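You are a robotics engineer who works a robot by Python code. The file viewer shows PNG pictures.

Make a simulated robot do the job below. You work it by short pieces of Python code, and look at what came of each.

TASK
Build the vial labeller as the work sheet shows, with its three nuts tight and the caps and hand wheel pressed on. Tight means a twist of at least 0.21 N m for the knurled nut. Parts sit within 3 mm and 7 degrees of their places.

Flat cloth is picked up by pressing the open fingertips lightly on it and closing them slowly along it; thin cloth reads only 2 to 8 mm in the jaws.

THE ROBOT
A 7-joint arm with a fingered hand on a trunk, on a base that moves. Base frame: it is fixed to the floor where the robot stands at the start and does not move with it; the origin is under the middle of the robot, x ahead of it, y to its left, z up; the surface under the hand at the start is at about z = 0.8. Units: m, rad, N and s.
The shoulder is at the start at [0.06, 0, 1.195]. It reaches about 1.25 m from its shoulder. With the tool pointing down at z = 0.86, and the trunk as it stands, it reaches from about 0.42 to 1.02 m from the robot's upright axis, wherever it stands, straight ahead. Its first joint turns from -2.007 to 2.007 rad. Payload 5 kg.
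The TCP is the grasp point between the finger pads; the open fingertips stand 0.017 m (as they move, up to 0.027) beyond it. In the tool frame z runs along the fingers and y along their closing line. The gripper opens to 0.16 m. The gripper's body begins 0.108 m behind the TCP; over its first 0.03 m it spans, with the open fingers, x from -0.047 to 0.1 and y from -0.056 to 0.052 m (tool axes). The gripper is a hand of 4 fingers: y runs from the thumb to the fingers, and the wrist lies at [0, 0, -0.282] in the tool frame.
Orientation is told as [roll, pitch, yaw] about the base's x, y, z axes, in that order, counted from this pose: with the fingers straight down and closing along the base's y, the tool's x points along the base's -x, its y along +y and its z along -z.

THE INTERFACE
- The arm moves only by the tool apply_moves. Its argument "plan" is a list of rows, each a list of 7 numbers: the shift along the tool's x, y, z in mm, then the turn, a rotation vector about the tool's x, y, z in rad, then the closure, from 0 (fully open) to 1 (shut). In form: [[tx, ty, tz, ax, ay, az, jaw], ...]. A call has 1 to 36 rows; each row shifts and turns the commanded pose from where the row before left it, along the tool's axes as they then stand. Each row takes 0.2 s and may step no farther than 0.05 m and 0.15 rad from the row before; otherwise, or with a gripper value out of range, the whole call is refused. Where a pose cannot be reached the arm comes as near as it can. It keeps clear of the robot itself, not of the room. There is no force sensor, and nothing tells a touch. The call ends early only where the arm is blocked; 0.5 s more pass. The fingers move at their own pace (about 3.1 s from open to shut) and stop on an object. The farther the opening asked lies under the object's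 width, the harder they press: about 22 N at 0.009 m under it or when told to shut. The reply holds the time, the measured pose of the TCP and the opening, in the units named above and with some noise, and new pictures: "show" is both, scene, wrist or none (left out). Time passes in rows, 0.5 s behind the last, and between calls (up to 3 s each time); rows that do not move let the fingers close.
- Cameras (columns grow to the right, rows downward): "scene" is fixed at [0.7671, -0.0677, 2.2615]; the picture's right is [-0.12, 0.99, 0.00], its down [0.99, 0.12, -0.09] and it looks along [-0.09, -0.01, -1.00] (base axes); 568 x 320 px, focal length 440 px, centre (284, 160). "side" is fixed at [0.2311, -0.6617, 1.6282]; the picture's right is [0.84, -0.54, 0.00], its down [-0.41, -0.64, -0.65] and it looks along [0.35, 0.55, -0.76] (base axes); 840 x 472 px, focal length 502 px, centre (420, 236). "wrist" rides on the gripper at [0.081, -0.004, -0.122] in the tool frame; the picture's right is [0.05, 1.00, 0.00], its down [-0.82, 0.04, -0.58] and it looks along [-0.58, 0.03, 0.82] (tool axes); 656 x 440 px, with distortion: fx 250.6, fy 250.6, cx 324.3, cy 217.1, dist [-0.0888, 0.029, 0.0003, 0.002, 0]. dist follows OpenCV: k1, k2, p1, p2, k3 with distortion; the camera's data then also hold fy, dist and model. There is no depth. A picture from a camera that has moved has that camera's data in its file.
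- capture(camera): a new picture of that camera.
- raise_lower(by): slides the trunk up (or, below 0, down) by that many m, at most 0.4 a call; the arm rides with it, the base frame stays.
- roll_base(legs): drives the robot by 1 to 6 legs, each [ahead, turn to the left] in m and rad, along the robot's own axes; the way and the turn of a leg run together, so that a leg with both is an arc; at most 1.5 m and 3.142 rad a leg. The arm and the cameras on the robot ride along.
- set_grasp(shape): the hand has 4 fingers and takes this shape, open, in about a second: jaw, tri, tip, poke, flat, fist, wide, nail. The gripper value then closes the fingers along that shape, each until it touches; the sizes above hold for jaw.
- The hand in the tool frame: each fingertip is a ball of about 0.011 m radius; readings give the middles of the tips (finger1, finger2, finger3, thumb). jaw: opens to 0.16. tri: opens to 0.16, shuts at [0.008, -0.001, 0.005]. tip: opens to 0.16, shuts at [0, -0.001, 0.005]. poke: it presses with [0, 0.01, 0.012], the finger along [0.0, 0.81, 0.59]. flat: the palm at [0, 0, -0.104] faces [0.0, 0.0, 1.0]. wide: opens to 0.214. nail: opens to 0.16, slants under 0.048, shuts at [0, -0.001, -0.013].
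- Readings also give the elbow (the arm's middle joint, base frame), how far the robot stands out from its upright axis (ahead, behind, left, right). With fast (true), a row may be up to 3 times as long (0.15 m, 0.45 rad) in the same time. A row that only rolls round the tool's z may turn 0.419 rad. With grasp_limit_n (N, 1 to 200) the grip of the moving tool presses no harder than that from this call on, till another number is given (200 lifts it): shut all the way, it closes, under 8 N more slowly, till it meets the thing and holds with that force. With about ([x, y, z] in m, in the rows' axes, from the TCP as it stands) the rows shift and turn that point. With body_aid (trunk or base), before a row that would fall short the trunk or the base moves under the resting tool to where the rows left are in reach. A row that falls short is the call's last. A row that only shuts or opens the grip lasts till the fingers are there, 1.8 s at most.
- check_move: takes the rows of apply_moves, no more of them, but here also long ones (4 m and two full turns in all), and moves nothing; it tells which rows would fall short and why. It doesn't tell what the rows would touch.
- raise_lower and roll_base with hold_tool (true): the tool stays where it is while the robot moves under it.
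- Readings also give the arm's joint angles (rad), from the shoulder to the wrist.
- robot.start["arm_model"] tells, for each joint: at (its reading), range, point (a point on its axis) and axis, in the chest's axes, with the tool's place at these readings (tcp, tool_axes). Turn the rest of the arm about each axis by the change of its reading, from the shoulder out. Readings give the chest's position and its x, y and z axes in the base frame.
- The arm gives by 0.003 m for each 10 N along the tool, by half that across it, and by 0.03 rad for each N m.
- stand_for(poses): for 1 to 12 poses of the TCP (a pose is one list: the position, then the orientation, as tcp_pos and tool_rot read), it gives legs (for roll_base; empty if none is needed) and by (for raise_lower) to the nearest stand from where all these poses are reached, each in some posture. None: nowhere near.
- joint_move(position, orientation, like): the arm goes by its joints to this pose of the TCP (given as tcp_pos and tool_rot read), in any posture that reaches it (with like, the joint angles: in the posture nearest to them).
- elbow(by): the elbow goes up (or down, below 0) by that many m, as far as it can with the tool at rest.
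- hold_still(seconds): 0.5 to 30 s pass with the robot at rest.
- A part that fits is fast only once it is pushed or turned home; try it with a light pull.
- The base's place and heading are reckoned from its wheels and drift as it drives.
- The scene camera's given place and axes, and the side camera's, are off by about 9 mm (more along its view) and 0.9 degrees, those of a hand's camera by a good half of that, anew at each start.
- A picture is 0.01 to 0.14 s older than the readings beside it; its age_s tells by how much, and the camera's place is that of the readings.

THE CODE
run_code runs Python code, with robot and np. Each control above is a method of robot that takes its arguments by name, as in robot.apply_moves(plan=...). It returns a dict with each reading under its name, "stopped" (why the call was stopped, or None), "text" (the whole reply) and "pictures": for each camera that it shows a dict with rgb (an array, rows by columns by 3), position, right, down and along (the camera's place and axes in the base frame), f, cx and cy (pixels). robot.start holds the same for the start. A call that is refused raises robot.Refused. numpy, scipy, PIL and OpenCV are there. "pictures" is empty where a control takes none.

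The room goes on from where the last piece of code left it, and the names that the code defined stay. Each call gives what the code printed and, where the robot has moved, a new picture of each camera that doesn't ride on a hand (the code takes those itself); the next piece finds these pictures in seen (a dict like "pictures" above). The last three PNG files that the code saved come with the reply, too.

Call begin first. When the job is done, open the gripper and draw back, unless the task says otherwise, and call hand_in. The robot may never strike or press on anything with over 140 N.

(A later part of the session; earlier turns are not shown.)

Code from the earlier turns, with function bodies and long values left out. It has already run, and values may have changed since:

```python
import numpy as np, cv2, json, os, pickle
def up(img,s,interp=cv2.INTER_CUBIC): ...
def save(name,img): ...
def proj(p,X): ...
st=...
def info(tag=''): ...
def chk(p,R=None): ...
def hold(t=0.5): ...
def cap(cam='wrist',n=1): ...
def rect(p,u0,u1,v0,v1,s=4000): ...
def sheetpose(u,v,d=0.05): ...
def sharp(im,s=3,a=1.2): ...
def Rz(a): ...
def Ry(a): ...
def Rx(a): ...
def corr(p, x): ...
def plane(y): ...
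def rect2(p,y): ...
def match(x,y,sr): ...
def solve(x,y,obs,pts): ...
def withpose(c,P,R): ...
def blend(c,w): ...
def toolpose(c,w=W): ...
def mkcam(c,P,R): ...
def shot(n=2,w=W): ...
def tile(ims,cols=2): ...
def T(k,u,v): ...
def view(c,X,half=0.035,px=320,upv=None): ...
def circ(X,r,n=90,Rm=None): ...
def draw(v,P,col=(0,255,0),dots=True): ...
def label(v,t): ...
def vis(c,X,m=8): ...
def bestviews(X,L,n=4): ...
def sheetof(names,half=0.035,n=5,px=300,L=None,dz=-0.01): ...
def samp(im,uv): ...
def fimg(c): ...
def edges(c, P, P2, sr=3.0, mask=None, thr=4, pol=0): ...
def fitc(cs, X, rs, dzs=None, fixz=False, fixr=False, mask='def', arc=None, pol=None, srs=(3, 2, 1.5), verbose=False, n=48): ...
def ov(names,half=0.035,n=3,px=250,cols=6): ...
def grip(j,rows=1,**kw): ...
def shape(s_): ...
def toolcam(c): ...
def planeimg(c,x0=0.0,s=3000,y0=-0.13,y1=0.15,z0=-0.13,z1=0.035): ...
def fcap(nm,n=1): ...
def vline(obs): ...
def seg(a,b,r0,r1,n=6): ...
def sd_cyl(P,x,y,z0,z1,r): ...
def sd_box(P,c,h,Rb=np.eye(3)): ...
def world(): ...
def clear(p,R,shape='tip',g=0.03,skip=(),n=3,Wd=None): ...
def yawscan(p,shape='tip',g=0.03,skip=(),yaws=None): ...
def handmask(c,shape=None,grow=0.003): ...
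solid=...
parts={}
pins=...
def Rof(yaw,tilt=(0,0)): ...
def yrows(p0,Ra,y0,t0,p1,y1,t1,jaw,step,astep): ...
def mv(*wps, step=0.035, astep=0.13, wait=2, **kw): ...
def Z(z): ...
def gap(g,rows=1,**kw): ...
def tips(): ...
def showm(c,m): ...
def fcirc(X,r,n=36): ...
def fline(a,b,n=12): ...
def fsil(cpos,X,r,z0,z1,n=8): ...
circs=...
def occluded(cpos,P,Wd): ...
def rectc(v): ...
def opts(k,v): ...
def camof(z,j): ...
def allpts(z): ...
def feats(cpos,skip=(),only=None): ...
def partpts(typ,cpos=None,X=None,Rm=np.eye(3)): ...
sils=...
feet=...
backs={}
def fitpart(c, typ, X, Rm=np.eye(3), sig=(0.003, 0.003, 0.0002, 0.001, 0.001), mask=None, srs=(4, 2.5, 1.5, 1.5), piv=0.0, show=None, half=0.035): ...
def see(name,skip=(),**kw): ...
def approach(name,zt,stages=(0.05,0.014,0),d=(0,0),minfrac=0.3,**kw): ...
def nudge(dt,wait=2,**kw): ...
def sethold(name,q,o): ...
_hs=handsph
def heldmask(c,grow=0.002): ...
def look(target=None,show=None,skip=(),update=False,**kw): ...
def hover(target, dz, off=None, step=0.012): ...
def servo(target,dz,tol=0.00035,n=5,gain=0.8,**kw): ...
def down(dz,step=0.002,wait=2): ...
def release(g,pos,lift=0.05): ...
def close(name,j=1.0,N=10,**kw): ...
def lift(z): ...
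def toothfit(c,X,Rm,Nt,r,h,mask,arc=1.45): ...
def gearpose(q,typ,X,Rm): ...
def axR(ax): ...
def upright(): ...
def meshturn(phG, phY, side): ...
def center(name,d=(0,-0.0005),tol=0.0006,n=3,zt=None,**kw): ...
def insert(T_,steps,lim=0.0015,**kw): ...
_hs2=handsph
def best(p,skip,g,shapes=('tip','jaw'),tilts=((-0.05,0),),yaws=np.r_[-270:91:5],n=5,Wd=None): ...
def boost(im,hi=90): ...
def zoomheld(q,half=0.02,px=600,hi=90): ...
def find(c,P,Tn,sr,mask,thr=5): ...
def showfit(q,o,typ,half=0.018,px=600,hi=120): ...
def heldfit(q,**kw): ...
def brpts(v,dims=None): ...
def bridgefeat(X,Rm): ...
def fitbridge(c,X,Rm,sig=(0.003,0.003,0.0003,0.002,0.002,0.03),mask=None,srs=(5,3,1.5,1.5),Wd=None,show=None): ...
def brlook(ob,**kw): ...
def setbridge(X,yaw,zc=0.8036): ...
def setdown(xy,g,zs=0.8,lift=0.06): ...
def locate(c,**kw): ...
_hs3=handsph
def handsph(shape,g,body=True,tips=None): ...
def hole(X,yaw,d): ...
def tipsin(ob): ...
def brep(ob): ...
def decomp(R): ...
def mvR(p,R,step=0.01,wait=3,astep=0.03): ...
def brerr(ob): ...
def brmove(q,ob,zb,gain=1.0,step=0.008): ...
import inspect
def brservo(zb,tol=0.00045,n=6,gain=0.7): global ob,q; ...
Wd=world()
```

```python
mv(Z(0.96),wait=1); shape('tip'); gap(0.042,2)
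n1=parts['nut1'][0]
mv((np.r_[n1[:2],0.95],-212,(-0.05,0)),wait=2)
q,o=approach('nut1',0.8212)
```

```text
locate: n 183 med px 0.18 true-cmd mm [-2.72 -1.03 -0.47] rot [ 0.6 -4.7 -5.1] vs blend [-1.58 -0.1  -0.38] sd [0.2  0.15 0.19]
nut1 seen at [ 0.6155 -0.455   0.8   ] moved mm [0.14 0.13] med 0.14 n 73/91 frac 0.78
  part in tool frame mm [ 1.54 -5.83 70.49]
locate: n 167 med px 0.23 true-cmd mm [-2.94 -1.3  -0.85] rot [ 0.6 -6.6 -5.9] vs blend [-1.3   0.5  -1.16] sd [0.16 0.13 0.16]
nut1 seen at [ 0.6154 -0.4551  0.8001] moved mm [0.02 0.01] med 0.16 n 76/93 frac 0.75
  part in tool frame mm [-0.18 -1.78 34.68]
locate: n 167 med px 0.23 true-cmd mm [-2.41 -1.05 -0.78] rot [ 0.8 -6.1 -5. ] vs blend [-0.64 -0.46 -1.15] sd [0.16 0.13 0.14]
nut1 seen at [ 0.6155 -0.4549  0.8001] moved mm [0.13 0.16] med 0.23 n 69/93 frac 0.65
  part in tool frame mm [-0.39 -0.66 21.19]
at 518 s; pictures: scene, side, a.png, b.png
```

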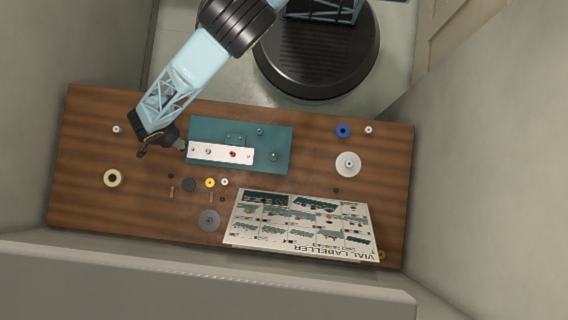

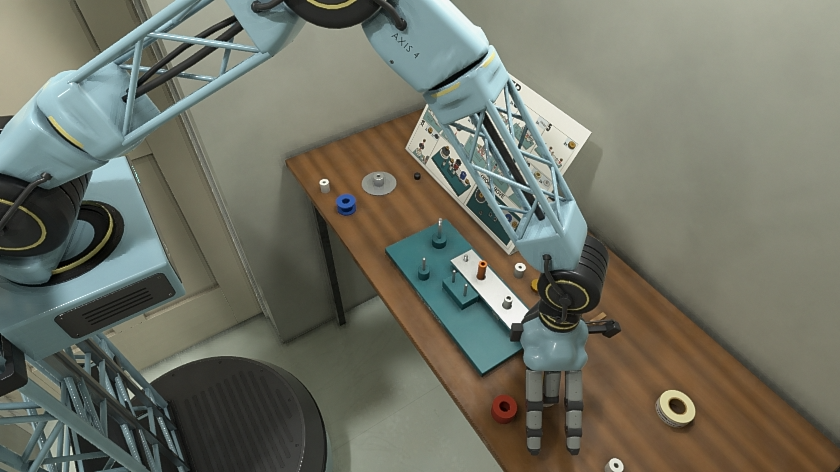

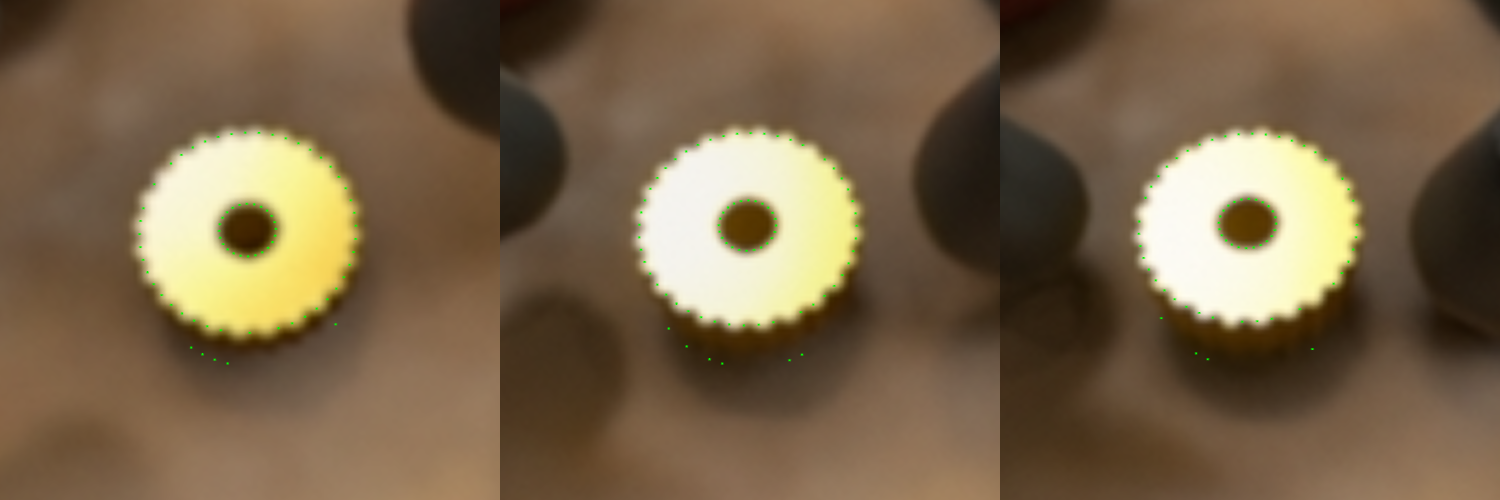

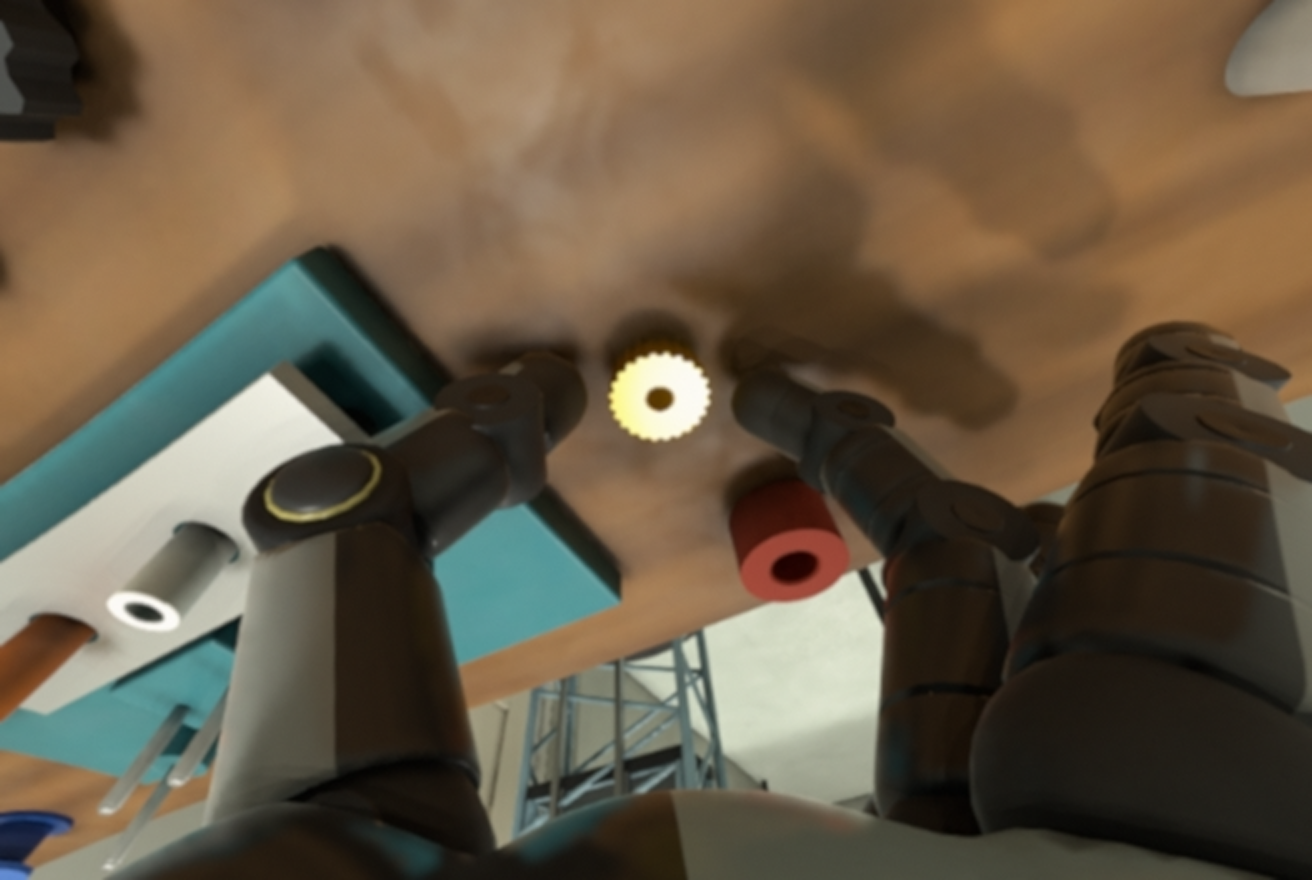

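```python
q,o=center('nut1',zt=0.8206)
q,o=close('nut1',1.0,10)
q,o=lift(0.90); print(upright(),st.hX); save('a.png',o['img']); save('b.png',up(q['rgb'],2))
```

```text
locate: n 169 med px 0.21 true-cmd mm [-2.38 -1.03 -0.76] rot [ 1.2 -5.9 -4.9] vs blend [-0.61 -0.43 -1.13] sd [0.16 0.13 0.15]
nut1 seen at [ 0.6155 -0.4549  0.8001] moved mm [0.04 0.05] med 0.22 n 71/93 frac 0.67
  part off the pinch (tool mm) [-0.33  0.53  0.71] tcp z 0.8213
gap 0.0249 [[29.5, 105.1, 0.2], [0.1, 19.9, 6.1], [-29.8, 105.0, 0.1], [-0.7, -26.2, 4.1]]
locate: n 163 med px 0.24 true-cmd mm [-2.41 -0.97 -0.91] rot [ 0.7 -6.3 -5.2] vs blend [-0.62 -0.42 -1.25] sd [0.16 0.13 0.15]
nut1 seen at [ 0.6163 -0.4535  0.8001] moved mm [0.83 1.45] med 0.25 n 54/93 frac 0.48
  part in tool [-0.44 -2.25 20.98]
gap 0.0249 [[29.8, 99.1, 3.4], [0.1, 19.9, 6.1], [-29.8, 95.0, 5.1], [-0.7, -26.2, 4.1]]
locate: n 158 med px 0.27 true-cmd mm [-3.61 -1.65 -0.61] rot [-0.9 -4.5 -5.9] vs blend [-1.52 -1.24 -0.31] sd [0.27 0.24 0.39]
held: bottom in tool mm [-0.9  -1.81 21.1 ] axis(world) [0.041 0.01 ] sd [ 0.21  0.13  0.37 17.82 16.98] med 0.27 frac 0.55
[-0.046  0.005] [-0.0004 -0.0022  0.021 ]
at 522 s; pictures: scene, side, a.png, b.png
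```

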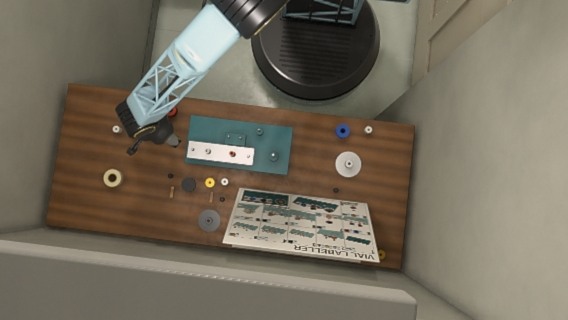

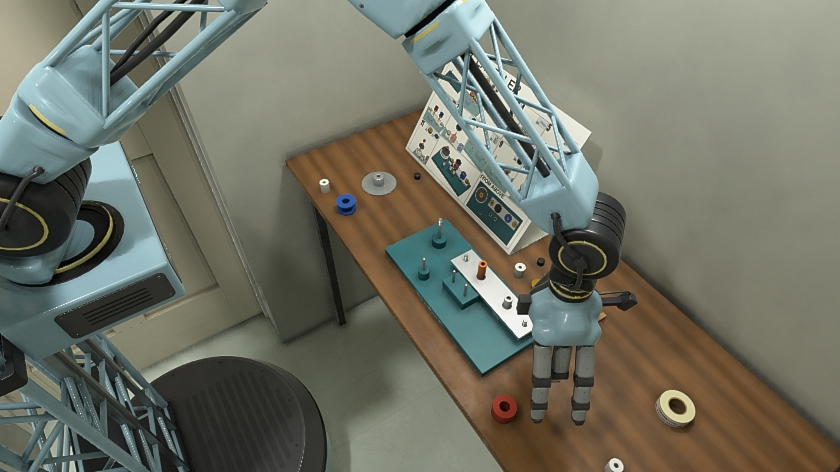

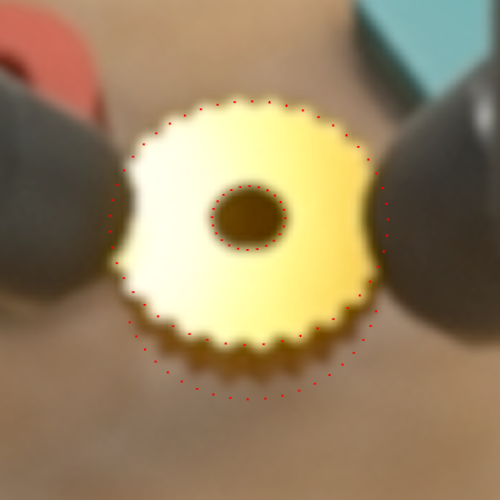

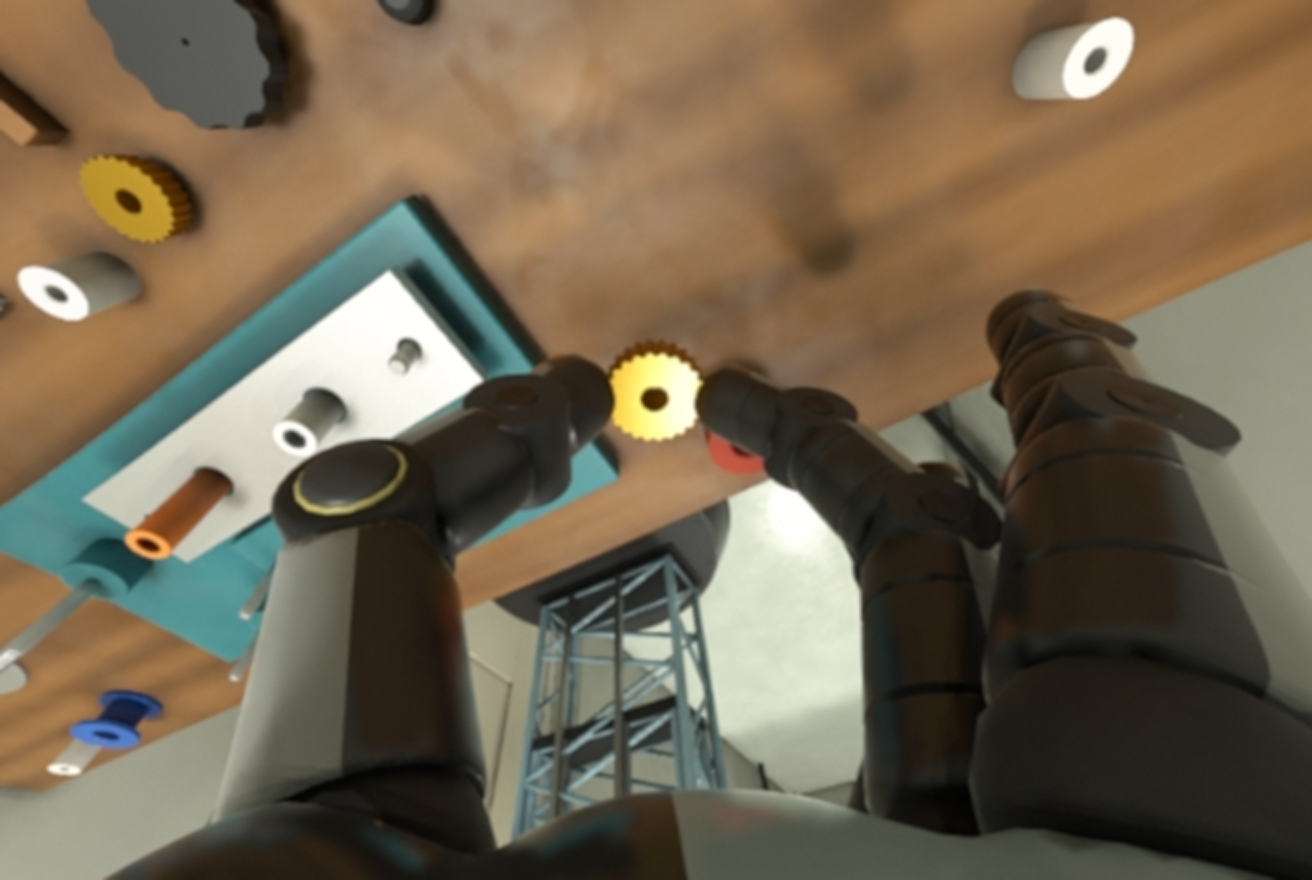

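```python
T2=pins['stud2'][0].copy()
mv(Z(0.94),(np.r_[T2[:2],0.94],-45,(-0.046,0)),wait=2)
hover(T2,0.018); q,o=look(T2); print(st.r['joint angles'],st.r['elbow'])
q,o=servo(T2,0.003); save('a.png',o['img']); save('b.png',up(q['rgb'],2)); print(o['tX'],o['tR'][:,2])
```

```text
locate: n 323 med px 0.21 true-cmd mm [-3.42 -1.1  -0.52] rot [ -4.6 -11.1  -9.5] vs blend [-1.35 -0.37 -0.54] sd [0.09 0.12 0.09]
held: bottom in tool mm [ 0.13 -1.97 21.08] axis(world) [0.024 0.004] sd [ 0.2   0.17  0.36 18.04 16.94] med 0.35 frac 0.49
  >> bottom - target mm [-3.4  -0.59 17.39]
[0.822, 0.815, 0.34, 1.716, -0.33, 0.649, -1.098] [0.336, -0.2779, 1.5069]
locate: n 322 med px 0.21 true-cmd mm [-3.44 -1.14 -0.52] rot [ -4.2 -11.2  -9.5] vs blend [-1.36 -0.4  -0.55] sd [0.09 0.12 0.09]
held: bottom in tool mm [ 0.25 -1.81 21.09] axis(world) [ 0.019 -0.004] sd [ 0.19  0.17  0.36 18.91 16.19] med 0.42 frac 0.48
  >> bottom - target mm [-3.38 -0.42 17.38]
locate: n 298 med px 0.25 true-cmd mm [-2.86 -1.44 -0.18] rot [ -5.2 -11.   -9. ] vs blend [-1.04 -0.71 -0.31] sd [0.09 0.1  0.09]
held: bottom in tool mm [ 0.17 -1.68 21.09] axis(world) [ 0.003 -0.007] sd [ 0.19  0.16  0.36 18.12 16.42] med 0.27 frac 0.51
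  >> bottom - target mm [ 0.05 -0.36  6.23]
locate: n 289 med px 0.25 true-cmd mm [-2.44 -2.02 -0.41] rot [ -5.7 -11.5  -9.3] vs blend [-1.34 -0.59 -0.59] sd [0.09 0.1  0.09]
held: bottom in tool mm [ 0.19 -1.56 21.21] axis(world) [ 0.009 -0.013] sd [ 0.19  0.16  0.35 16.95 15.18] med 0.31 frac 0.54
  >> bottom - target mm [ 0.52 -0.57  3.3 ]
locate: n 296 med px 0.24 true-cmd mm [-2.02 -1.54 -0.5 ] rot [ -6.2 -11.1  -9.4] vs blend [-0.82 -0.61 -0.48] sd [0.08 0.1  0.09]
held: bottom in tool mm [ 0.18 -1.94 21.12] axis(world) [0.026 0.001] sd [ 0.2   0.17  0.37 17.99 17.04] med 0.36 frac 0.49
  >> bottom - target mm [0.24 0.08 3.04]
[ 0.0002 -0.0019  0.0211] [-0.0294  0.0688 -0.9972]
at 532 s; pictures: scene, side, a.png, b.png
```

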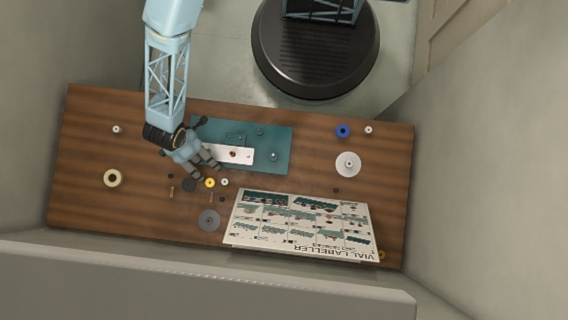

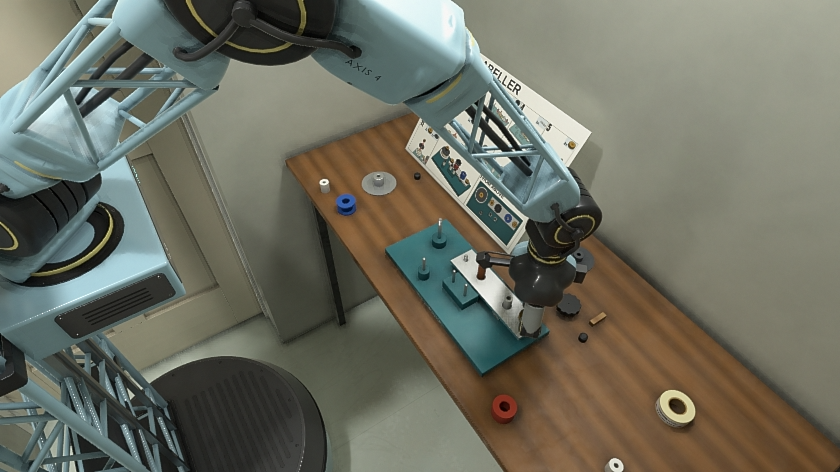

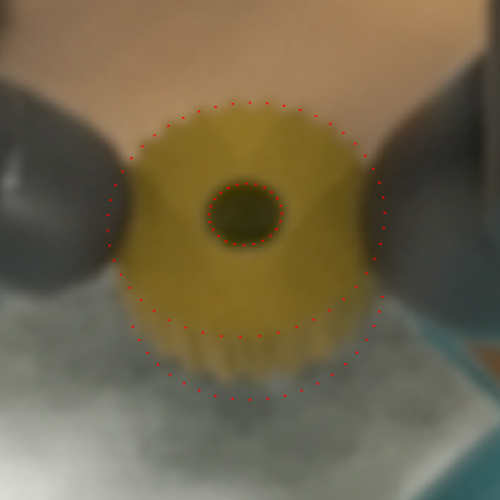

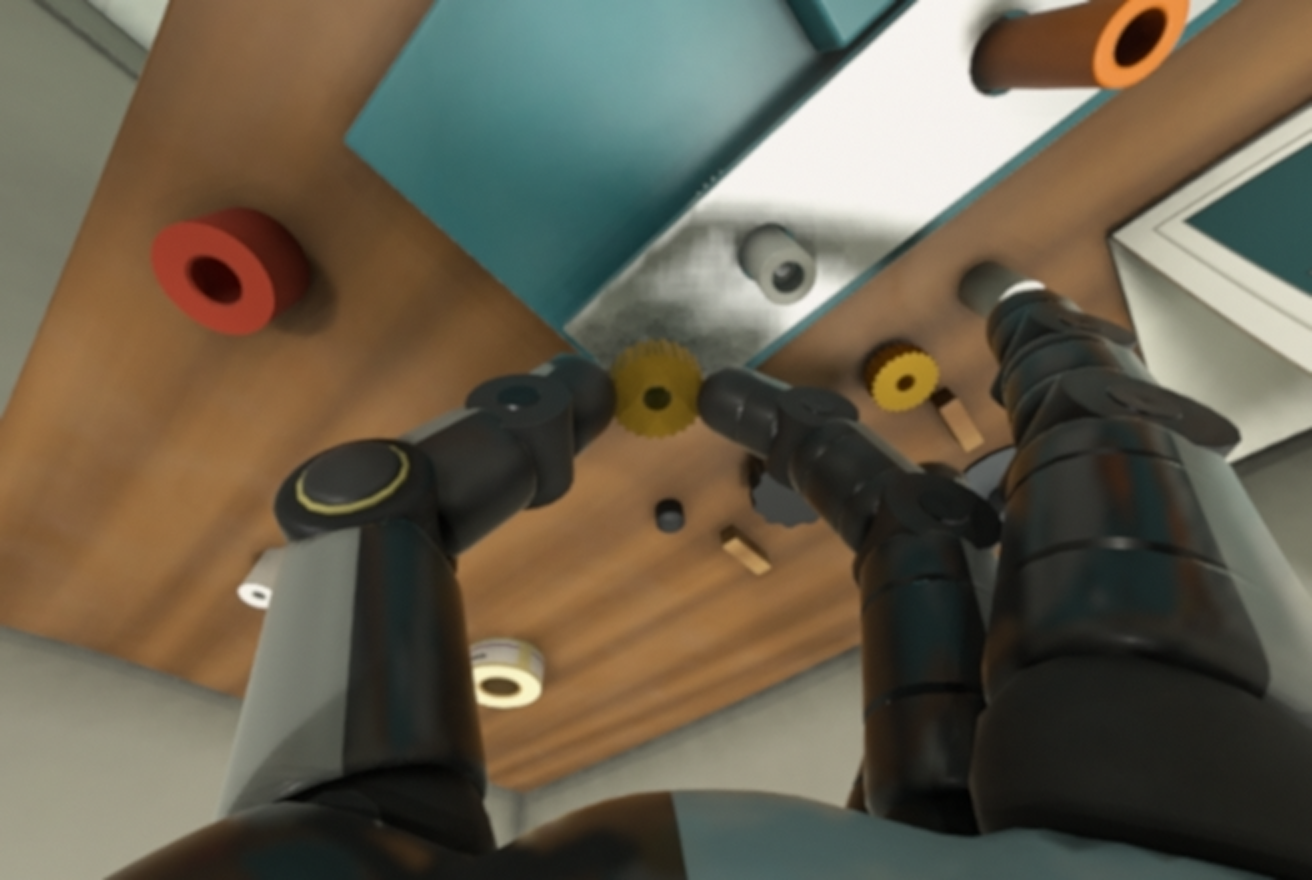

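```python
def probe(T,n,dz=0.0015,laglim=0.0013,sliplim=0.001):
    c=shot(); q=locate(c,mask=heldmask(c)); lag0=(q['P']-st.p)[2]; o0=heldfit(q); ims=[]
    top0=o0['tX']+o0['tR']@[0,0,solid[st.htyp][-1][2]]
    for i in range(n):
        down(dz,0.0015,wait=3); q,o=look(T); lag=(q['P']-st.p)[2]-lag0; top=o['tX']+o['tR']@[0,0,solid[st.htyp][-1][2]]; ims.append(o['img'])
        print('     lag %.2f'%(lag*1e3),'top moved in tool',np.round((top-top0)*1e3,2),tips()[1],tips()[3])
        if lag>laglim or np.linalg.norm(top-top0)>sliplim: break
    save('a.png',tile(ims,3)); return q,o
q,o=probe(T2,6)
```

```text
locate: n 297 med px 0.22 true-cmd mm [-2.06 -1.55 -0.51] rot [ -5.9 -11.2  -9.4] vs blend [-0.86 -0.63 -0.49] sd [0.08 0.1  0.09]
held: bottom in tool mm [ 0.   -1.76 21.12] axis(world) [0.003 0.005] sd [ 0.2   0.17  0.37 18.32 18.02] med 0.30 frac 0.46
locate: n 287 med px 0.27 true-cmd mm [-2.95 -1.8  -0.41] rot [ -6.  -11.   -9.6] vs blend [-1.42 -0.53 -0.52] sd [0.08 0.1  0.09]
held: bottom in tool mm [-0.06 -1.37 21.31] axis(world) [-0.004 -0.013] sd [ 0.2   0.16  0.36 16.4  15.14] med 0.28 frac 0.49
  >> bottom - target mm [-0.1   0.05  1.48]
     lag 0.10 top moved in tool [-0.17  0.13  0.18] [-0.1, 21.7, 5.9] [0.2, -24.9, 3.3]
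locate: n 281 med px 0.23 true-cmd mm [-2.77 -1.5  -0.55] rot [ -5.7 -10.7  -9.3] vs blend [-1.06 -0.38 -0.49] sd [0.08 0.09 0.09]
held: bottom in tool mm [-0.29 -1.58 21.34] axis(world) [-0.009  0.003] sd [ 0.19  0.17  0.36 17.95 17.4 ] med 0.27 frac 0.43
  >> bottom - target mm [ 0.07  0.05 -0.2 ]
     lag -0.04 top moved in tool [-0.17  0.03  0.21] [-0.1, 21.7, 5.9] [0.2, -24.9, 3.3]
locate: n 288 med px 0.24 true-cmd mm [-2.79 -1.71 -0.39] rot [ -4.8 -11.1  -9.2] vs blend [-1.21 -0.32 -0.04] sd [0.08 0.09 0.09]
held: bottom in tool mm [ 0.11 -1.38 21.28] axis(world) [-0.001 -0.021] sd [ 0.19  0.16  0.36 17.1  15.08] med 0.27 frac 0.54
  >> bottom - target mm [-0.07  0.28 -1.47]
     lag 0.11 top moved in tool [-0.11  0.08  0.14] [-0.1, 21.7, 5.9] [0.2, -24.9, 3.3]
locate: n 286 med px 0.28 true-cmd mm [-2.54 -0.91 -0.94] rot [ -5.1 -11.1  -9.1] vs blend [-0.5  -0.46 -0.88] sd [0.08 0.09 0.09]
held: bottom in tool mm [-0.11 -1.24 21.27] axis(world) [-0.011 -0.016] sd [ 0.19  0.16  0.35 15.53 14.69] med 0.25 frac 0.51
  >> bottom - target mm [ 0.43  1.01 -3.5 ]
     lag -0.43 top moved in tool [-0.17  0.16  0.13] [-0.1, 21.7, 5.9] [0.2, -24.9, 3.3]
locate: n 280 med px 0.27 true-cmd mm [-2.42 -1.24 -0.23] rot [ -5.5 -11.   -9.3] vs blend [-1.59 -0.76 -0.48] sd [0.08 0.09 0.09]
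held: bottom in tool mm [-0.27 -1.21 21.23] axis(world) [-0.025 -0.007] sd [ 0.2   0.16  0.36 15.69 15.69] med 0.29 frac 0.45
  >> bottom - target mm [ 0.68  0.59 -4.26]
     lag 0.27 top moved in tool [-0.1   0.14  0.09] [-0.1, 21.7, 5.9] [0.2, -24.9, 3.3]
locate: n 269 med px 0.28 true-cmd mm [-2.37 -1.43 -0.8 ] rot [ -4.7 -11.3  -9.2] vs blend [-1.   -0.31 -0.29] sd [0.08 0.09 0.09]
held: bottom in tool mm [-0.28 -1.31 21.24] axis(world) [-0.021 -0.001] sd [ 0.21  0.17  0.36 15.95 19.31] med 0.32 frac 0.40
  >> bottom - target mm [ 0.68  0.33 -6.34]
     lag -0.29 top moved in tool [-0.08  0.15  0.11] [-0.1, 21.7, 5.9] [0.2, -24.9, 3.3]
at 537 s; pictures: scene, side, a.png
```

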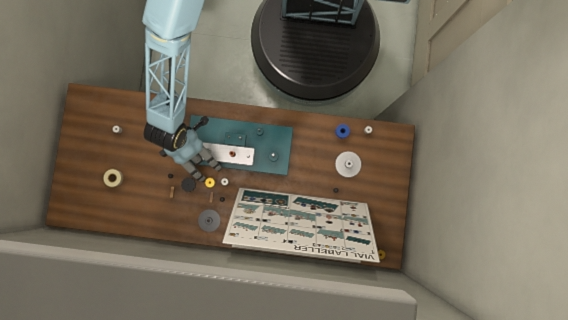

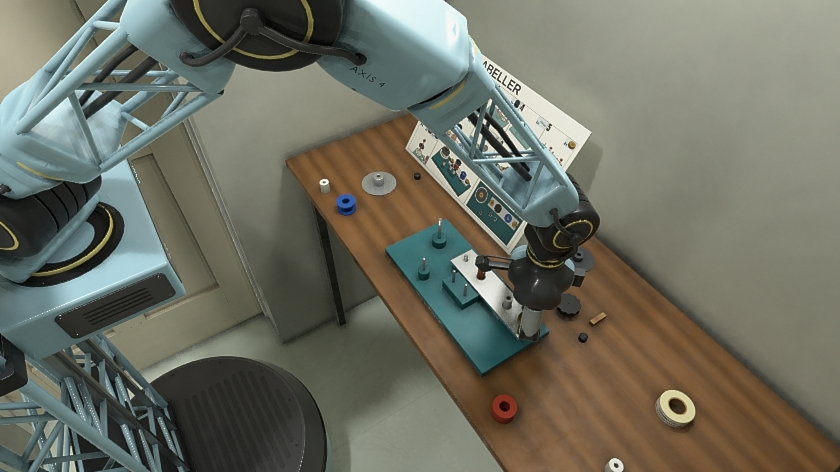

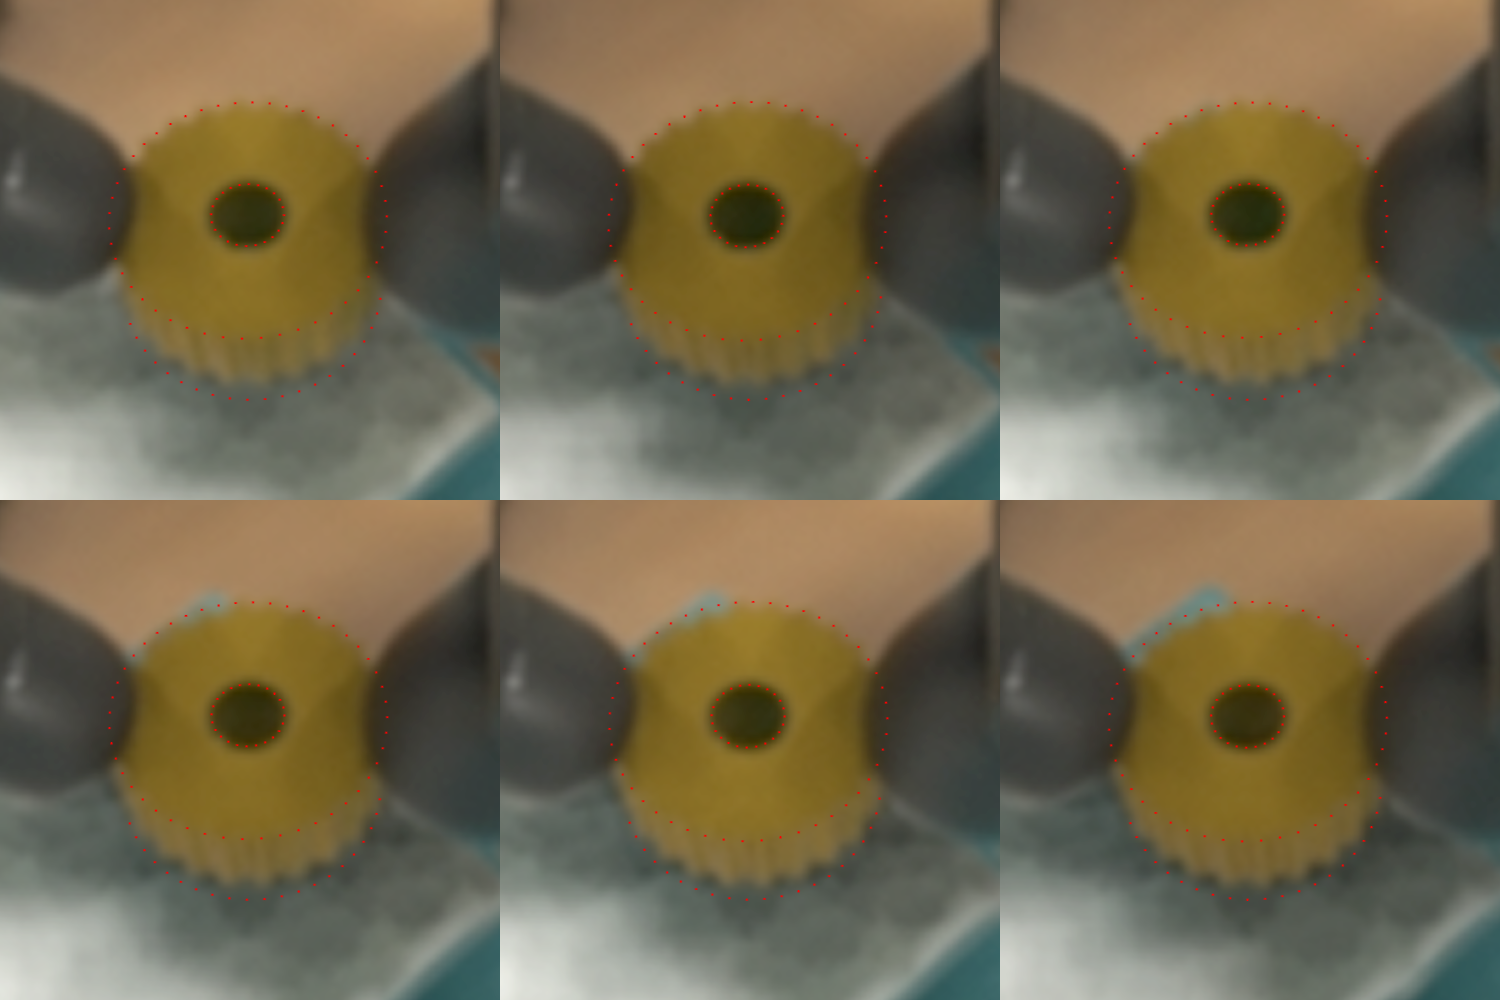

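```python
mv(st.p-[0.0005,0.0003,0],wait=2)
q,o=probe(T2,5)
```

```text
locate: n 285 med px 0.30 true-cmd mm [-1.9  -1.08 -0.78] rot [ -4.6 -11.3  -9.1] vs blend [-0.86 -0.16 -0.27] sd [0.08 0.08 0.09]
held: bottom in tool mm [-0.21 -1.42 21.25] axis(world) [-0.014  0.002] sd [ 0.2   0.16  0.36 17.3  18.68] med 0.34 frac 0.45
locate: n 272 med px 0.27 true-cmd mm [-2.76 -1.26 -0.66] rot [ -5.8 -11.   -9.4] vs blend [-1.56 -0.24 -0.53] sd [0.08 0.08 0.09]
held: bottom in tool mm [ 0.1  -1.74 21.18] axis(world) [0.011 0.006] sd [ 0.19  0.18  0.36 16.23 15.4 ] med 0.32 frac 0.48
  >> bottom - target mm [-0.8   0.15 -7.66]
     lag 0.12 top moved in tool [ 0.09 -0.04 -0.05] [-0.1, 21.7, 5.9] [0.2, -24.9, 3.3]
locate: n 289 med px 0.32 true-cmd mm [-2.62 -1.27 -0.07] rot [ -5.  -11.1  -8.6] vs blend [-1.2  -0.61 -0.52] sd [0.08 0.08 0.09]
held: bottom in tool mm [ 0.15 -1.25 21.28] axis(world) [ 0.004 -0.005] sd [ 0.19  0.16  0.36 16.73 15.26] med 0.30 frac 0.49
  >> bottom - target mm [-0.34  0.54 -8.65]
     lag 0.71 top moved in tool [0.1  0.28 0.04] [-0.1, 21.7, 5.9] [0.2, -24.9, 3.3]
locate: n 271 med px 0.27 true-cmd mm [-2.54 -1.3   0.99] rot [ -6.2 -11.2  -9. ] vs blend [-1.19 -0.63 -0.11] sd [0.08 0.08 0.09]
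held: bottom in tool mm [-0.02 -1.22 21.23] axis(world) [-0.003  0.001] sd [ 0.2   0.18  0.36 18.65 16.28] med 0.32 frac 0.41
  >> bottom - target mm [-0.12  0.38 -9.04]
     lag 1.77 top moved in tool [ 0.04  0.29 -0.01] [-0.1, 21.7, 5.9] [0.2, -24.9, 3.3]
at 541 s; pictures: scene, side, a.png
```

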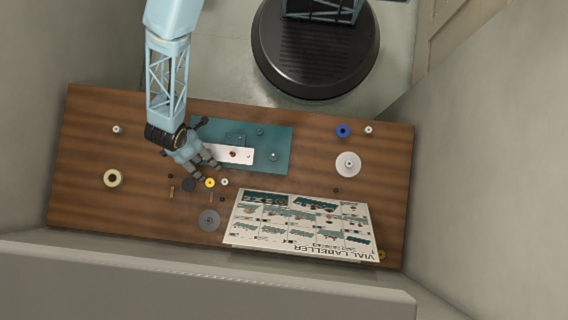

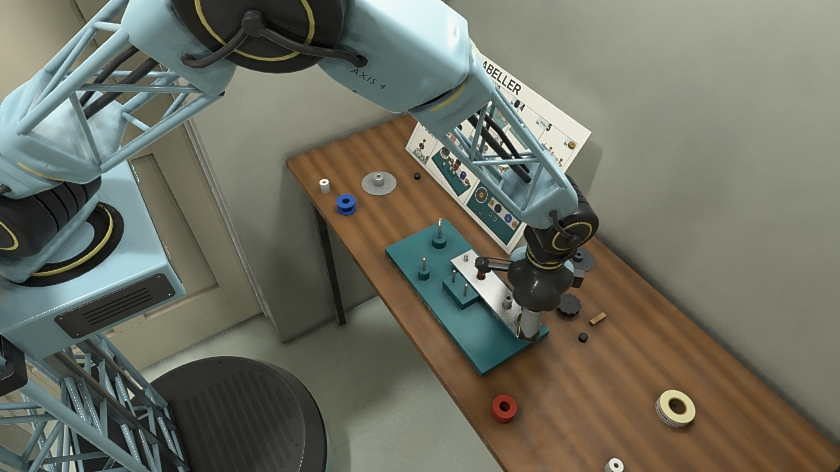

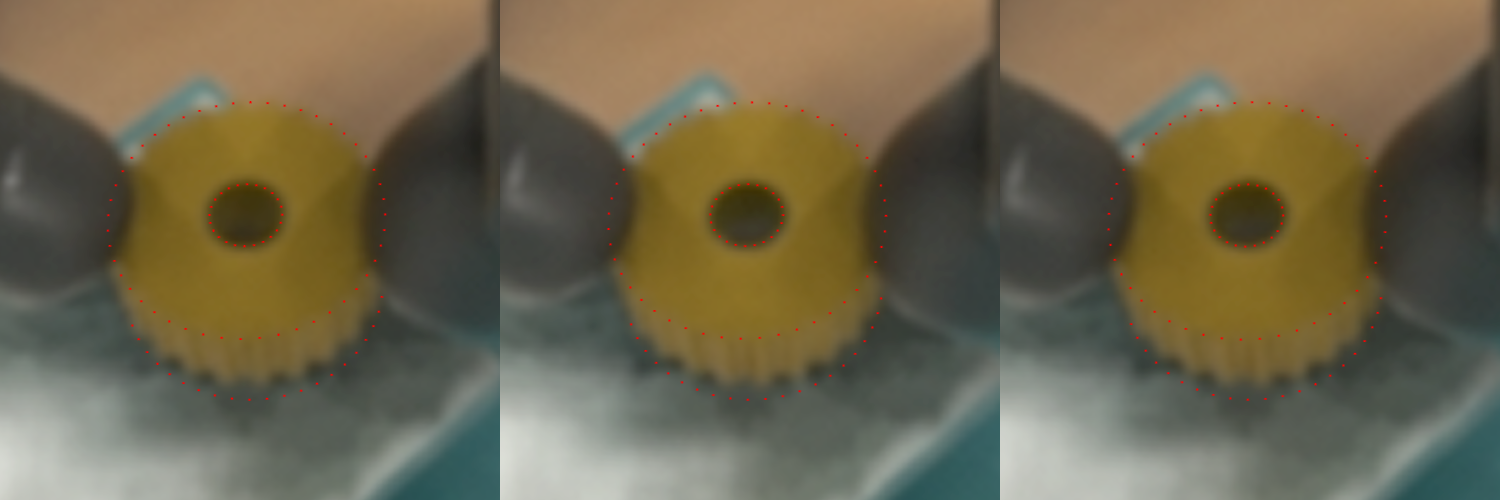

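```python
def turn(dyaw,dz=0.,hX=None,astep=0.11,wait=2,**kw):
    # rotate commanded pose about the vertical axis through tool point hX
    hX=st.hX if hX is None else hX; C_=st.p+st.R@hX; n=max(1,int(np.ceil(abs(np.radians(dyaw))/astep))); wps=[]
    for i in range(1,n+1):
        yw=np.degrees(st.yaw)+dyaw*i/n; R_=Rof(np.radians(yw),st.tilt); wps.append((C_-[0,0,dz*i/n]-R_@hX,yw))
    return mv(*wps,wait=wait,astep=0.149,**kw)
def unwrap(q,top,a0,span=50,r=0.0147,zs=np.linspace(-0.002,-0.0075,12),n=201,Rn=np.eye(3)):
    an=np.radians(a0+np.linspace(-span,span,n)); P=np.array([[r*np.cos(a),r*np.sin(a),z] for z in zs for a in an])@Rn.T+top
    uv=proj(q,P).astype(np.float32).reshape(len(zs),n,2); return an,cv2.remap(q['rgb'].astype(np.float32),uv[...,0],uv[...,1],cv2.INTER_CUBIC)
def knurl(q,top,N=None):
    d=q['position']-top; a0=np.degrees(np.arctan2(d[1],d[0])); an,im=unwrap(q,top,a0,45)
    s=np.log(im+5).mean(0).mean(1); s=s-cv2.GaussianBlur(s[None],(0,0),16)[0]; w=np.hanning(len(s))
    if N is None: return [(k,round(abs((s*w*np.exp(-1j*k*an)).sum()/w.sum()),4)) for k in range(20,40)]
    z=(s*w*np.exp(-1j*N*an)).sum()/w.sum(); return -np.degrees(np.angle(z))/N,abs(z)
print(q.keys()); top=o['X']+o['R']@[0,0,0.0146]; print(knurl(q,top))
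```

```text
dict_keys(['position', 'right', 'down', 'along', 'f', 'cx', 'cy', 'fy', 'dist', 'model', 'age_s', 'rgb', 'cmd', 'cam', 'tips', 'meas', 'id', 'P', 'R', 'raw', 'loc', 'sd', 'pts', 'fl'])
[(20, np.float64(0.0146)), (21, np.float64(0.0162)), (22, np.float64(0.0169)), (23, np.float64(0.0164)), (24, np.float64(0.0147)), (25, np.float64(0.012)), (26, np.float64(0.0085)), (27, np.float64(0.0049)), (28, np.float64(0.0017)), (29, np.float64(0.0014)), (30, np.float64(0.0029)), (31, np.float64(0.0038)), (32, np.float64(0.0041)), (33, np.float64(0.0043)), (34, np.float64(0.0047)), (35, np.float64(0.0053)), (36, np.float64(0.006)), (37, np.float64(0.0064)), (38, np.float64(0.0068)), (39, np.float64(0.007))]
at 541 s; pictures: none, as the robot has not moved
```

```python
st.hX=np.array([0.0,-0.0013,0.0212])
ims=[];un=[]
def nlook(T):
    q,o=look(T); top=o['X']+o['R']@[0,0,0.0146]; d=q['position']-top; a0=np.degrees(np.arctan2(d[1],d[0])); an,im=unwrap(q,top,a0,60,n=481,zs=np.linspace(0.002,-0.012,56))
    print('     top z %.4f lag %.2f yaw %.1f'%(top[2],(q['P']-st.p)[2]*1e3,np.degrees(st.yaw)),'gap',st.r['finger_gap'],tips()[1],tips()[3]); ims.append(o['img']); un.append(np.clip(im*1.6,0,255).astype(np.uint8)); return q,o
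q,o=nlook(T2)
for i in range(3):
    turn(-33,0.0001); q,o=nlook(T2)
save('a.png',tile(ims,4)); save('b.png',up(np.vstack(un),2))
```

```text
locate: n 261 med px 0.26 true-cmd mm [-2.52 -1.31  0.97] rot [ -6.2 -11.2  -8.8] vs blend [-1.17 -0.64 -0.13] sd [0.08 0.08 0.08]
held: bottom in tool mm [-1.09 -0.89 21.47] axis(world) [-0.044  0.028] sd [ 0.2   0.17  0.37 17.51 17.04] med 0.40 frac 0.32
  >> bottom - target mm [ 0.89 -0.15 -9.27]
     top z 0.8590 lag 0.97 yaw -45.0 gap 0.0234 [-0.1, 21.7, 5.9] [0.2, -24.9, 3.3]
locate: n 246 med px 0.25 true-cmd mm [-3.01 -1.39  1.49] rot [ -4.5 -11.3  -6.8] vs blend [-1.34 -0.23  0.74] sd [0.08 0.08 0.15]
held: bottom in tool mm [-0.24 -1.07 21.32] axis(world) [-0.01   0.015] sd [ 0.16  0.22  0.36 14.72 19.08] med 0.30 frac 0.43
  >> bottom - target mm [-0.38  0.1  -8.71]
     top z 0.8596 lag 1.49 yaw -78.0 gap 0.0234 [-0.2, 21.0, 7.6] [0.2, -24.9, 3.3]
locate: n 198 med px 0.32 true-cmd mm [-2.9  -1.68  1.36] rot [  0.3 -14.6  -2.2] vs blend [-1.14 -0.8   0.64] sd [0.08 0.07 0.14]
held: bottom in tool mm [-0.03 -1.12 21.22] axis(world) [-0.014  0.004] sd [ 0.13  0.2   0.35 12.84 19.03] med 0.33 frac 0.61
  >> bottom - target mm [-0.31 -0.   -8.86]
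     top z 0.8594 lag 1.36 yaw -111.0 gap 0.0234 [-0.2, 21.0, 7.6] [0.2, -24.9, 3.3]
locate: n 244 med px 0.32 true-cmd mm [-2.44 -1.05  1.  ] rot [-2.9 -8.9 -2.1] vs blend [-0.8  -0.12 -0.04] sd [0.08 0.08 0.12]
held: bottom in tool mm [-0.9  -2.15 21.05] axis(world) [ 0.061 -0.021] sd [ 0.17  0.18  0.36 16.97 15.36] med 0.37 frac 0.45
  >> bottom - target mm [-1.36  0.82 -9.2 ]
     top z 0.8591 lag 1.00 yaw -144.0 gap 0.0234 [-0.2, 21.0, 7.6] [0.2, -24.9, 3.3]
at 546 s; pictures: scene, side, a.png, b.png
```

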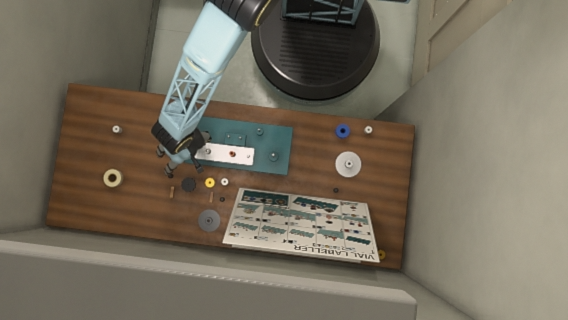

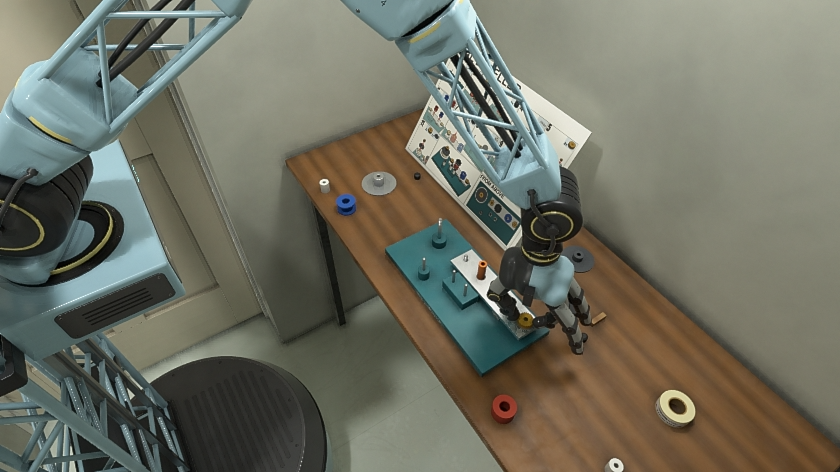

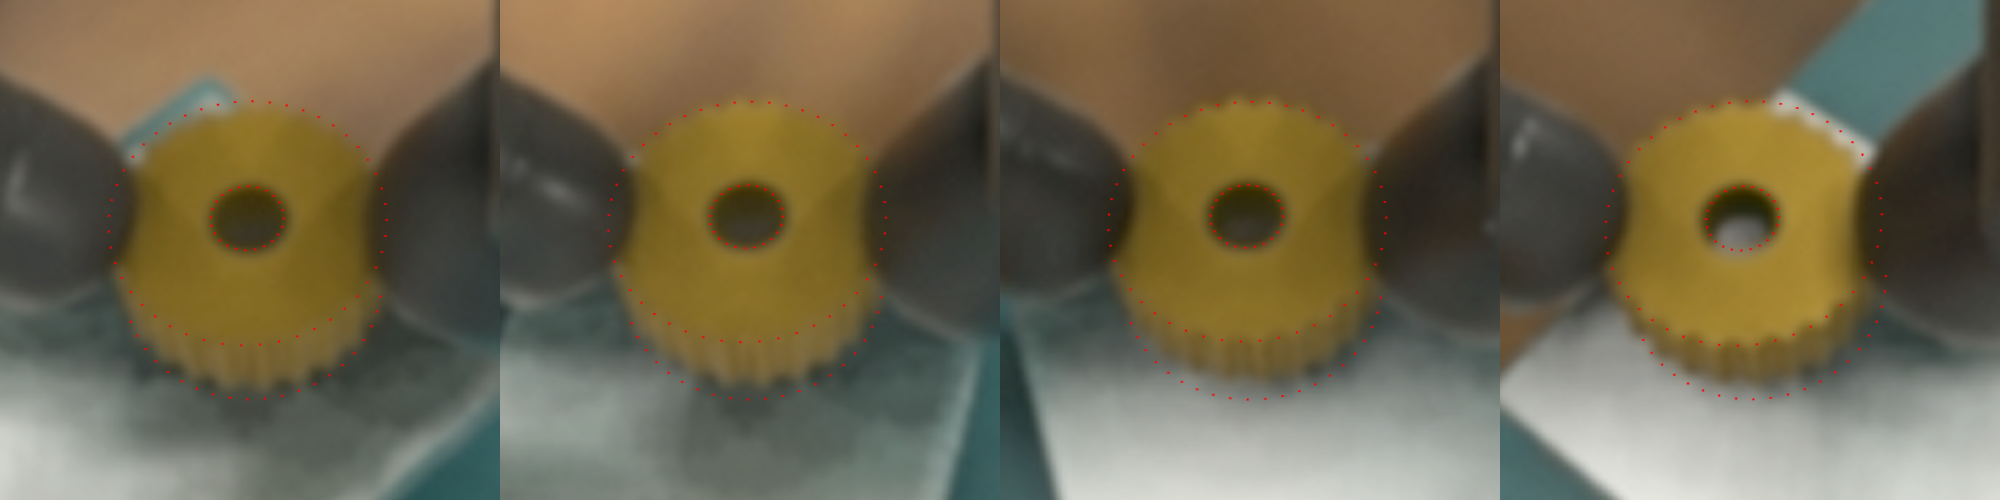

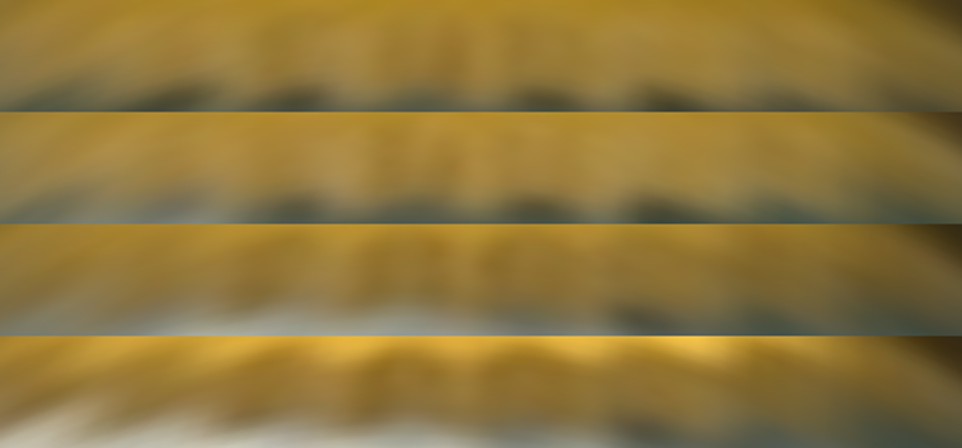

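```python
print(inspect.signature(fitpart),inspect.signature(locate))
def nphase(q,top,N=24):
    # knurl phase (deg, world) from the top outline on the far and near side
    d=q['position']-top; a0=np.degrees(np.arctan2(d[1],d[0])); out=[]
    for a_,zs in((a0+180,[0.0]),(a0,[0.0,-0.003]),(a0,[-0.009,-0.010,-0.011])):
        S=[]
        for r in(0.0141,0.0145,0.0149):
            an,im=unwrap(q,top,a_,52,r=r,zs=np.array(zs),n=209); S.append(im.mean(0))
        s=np.mean(S,0); s=np.c_[np.log(s[:,1]+8)-np.log(s[:,2]+8),np.log(s[:,1]+8)]
        s=s-cv2.GaussianBlur(s.T.copy(),(0,0),sigmaX=22,sigmaY=0.01).T; w=np.hanning(len(s)); z=(s*(w*np.exp(-1j*N*an))[:,None]).sum(0)/w.sum()
        out.append((round(-np.degrees(np.angle(z[0]))/N%15,1),round(abs(z[0]),3)))
    return out
NH=np.array([0,-0.0018,0.005])
def nsee(nm,mask=None):
    c=shot(); q=locate(c,skip=(nm,)); pos,typ=parts[nm]
    o=fitpart(q,typ,pos,sig=(0.0002,0.0002,0.002)); parts[nm]=(np.r_[pos[:2],o['X'][2]],typ); top=o['X']+[0,0,0.0146]
    ph=nphase(q,top); o['ph']=ph
    print('   %s bottom %.4f off %s frac %.2f | tcp z %.4f yaw %.1f | phase'%(nm,o['X'][2],np.round((o['X']-pos)[:2]*1e3,2),o['frac'],q['P'][2],np.degrees(st.yaw)),[tuple(map(float,a)) for a in ph],'axis in tool',np.round(q['R'].T@(np.r_[pos[:2],q['P'][2]-0.005]-q['P'])*1e3,2)[:2])
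    return q,o
def recentre(nm,q,zt,gain=0.8):
    e=np.r_[parts[nm][0][:2],0]-(q['P']+q['R']@NH); e[2]=zt-q['P'][2]
    if np.abs(e).max()>0.0006: mv(st.p+gain*e,wait=2)
    return e
parts['nut1']=(np.r_[T2[:2],0.8445],'nut'); st.held=None
mv(st.p+[0,0,0.0012],wait=1); gap(0.038,2)
q,o=nsee('nut1'); save('a.png',o['img'])
mv((st.p,None,(0,0)),wait=0); turn(99,0.003,hX=NH); q,o=nsee('nut1'); save('b.png',o['img'])
```

```text
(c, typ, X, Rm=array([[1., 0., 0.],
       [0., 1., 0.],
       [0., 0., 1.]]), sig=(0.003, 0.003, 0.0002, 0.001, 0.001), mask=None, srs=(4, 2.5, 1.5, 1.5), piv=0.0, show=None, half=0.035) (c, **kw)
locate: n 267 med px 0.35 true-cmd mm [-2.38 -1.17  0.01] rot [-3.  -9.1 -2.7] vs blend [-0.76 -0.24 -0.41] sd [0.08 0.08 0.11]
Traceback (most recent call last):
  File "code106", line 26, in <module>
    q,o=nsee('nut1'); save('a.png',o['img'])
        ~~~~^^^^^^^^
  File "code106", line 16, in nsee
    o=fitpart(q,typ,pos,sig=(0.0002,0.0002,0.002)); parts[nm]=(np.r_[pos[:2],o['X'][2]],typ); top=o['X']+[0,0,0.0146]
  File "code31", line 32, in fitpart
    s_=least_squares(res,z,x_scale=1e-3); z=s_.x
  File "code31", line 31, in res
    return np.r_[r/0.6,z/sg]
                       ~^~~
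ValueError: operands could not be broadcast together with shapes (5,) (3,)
at 548 s; pictures: scene, side
```

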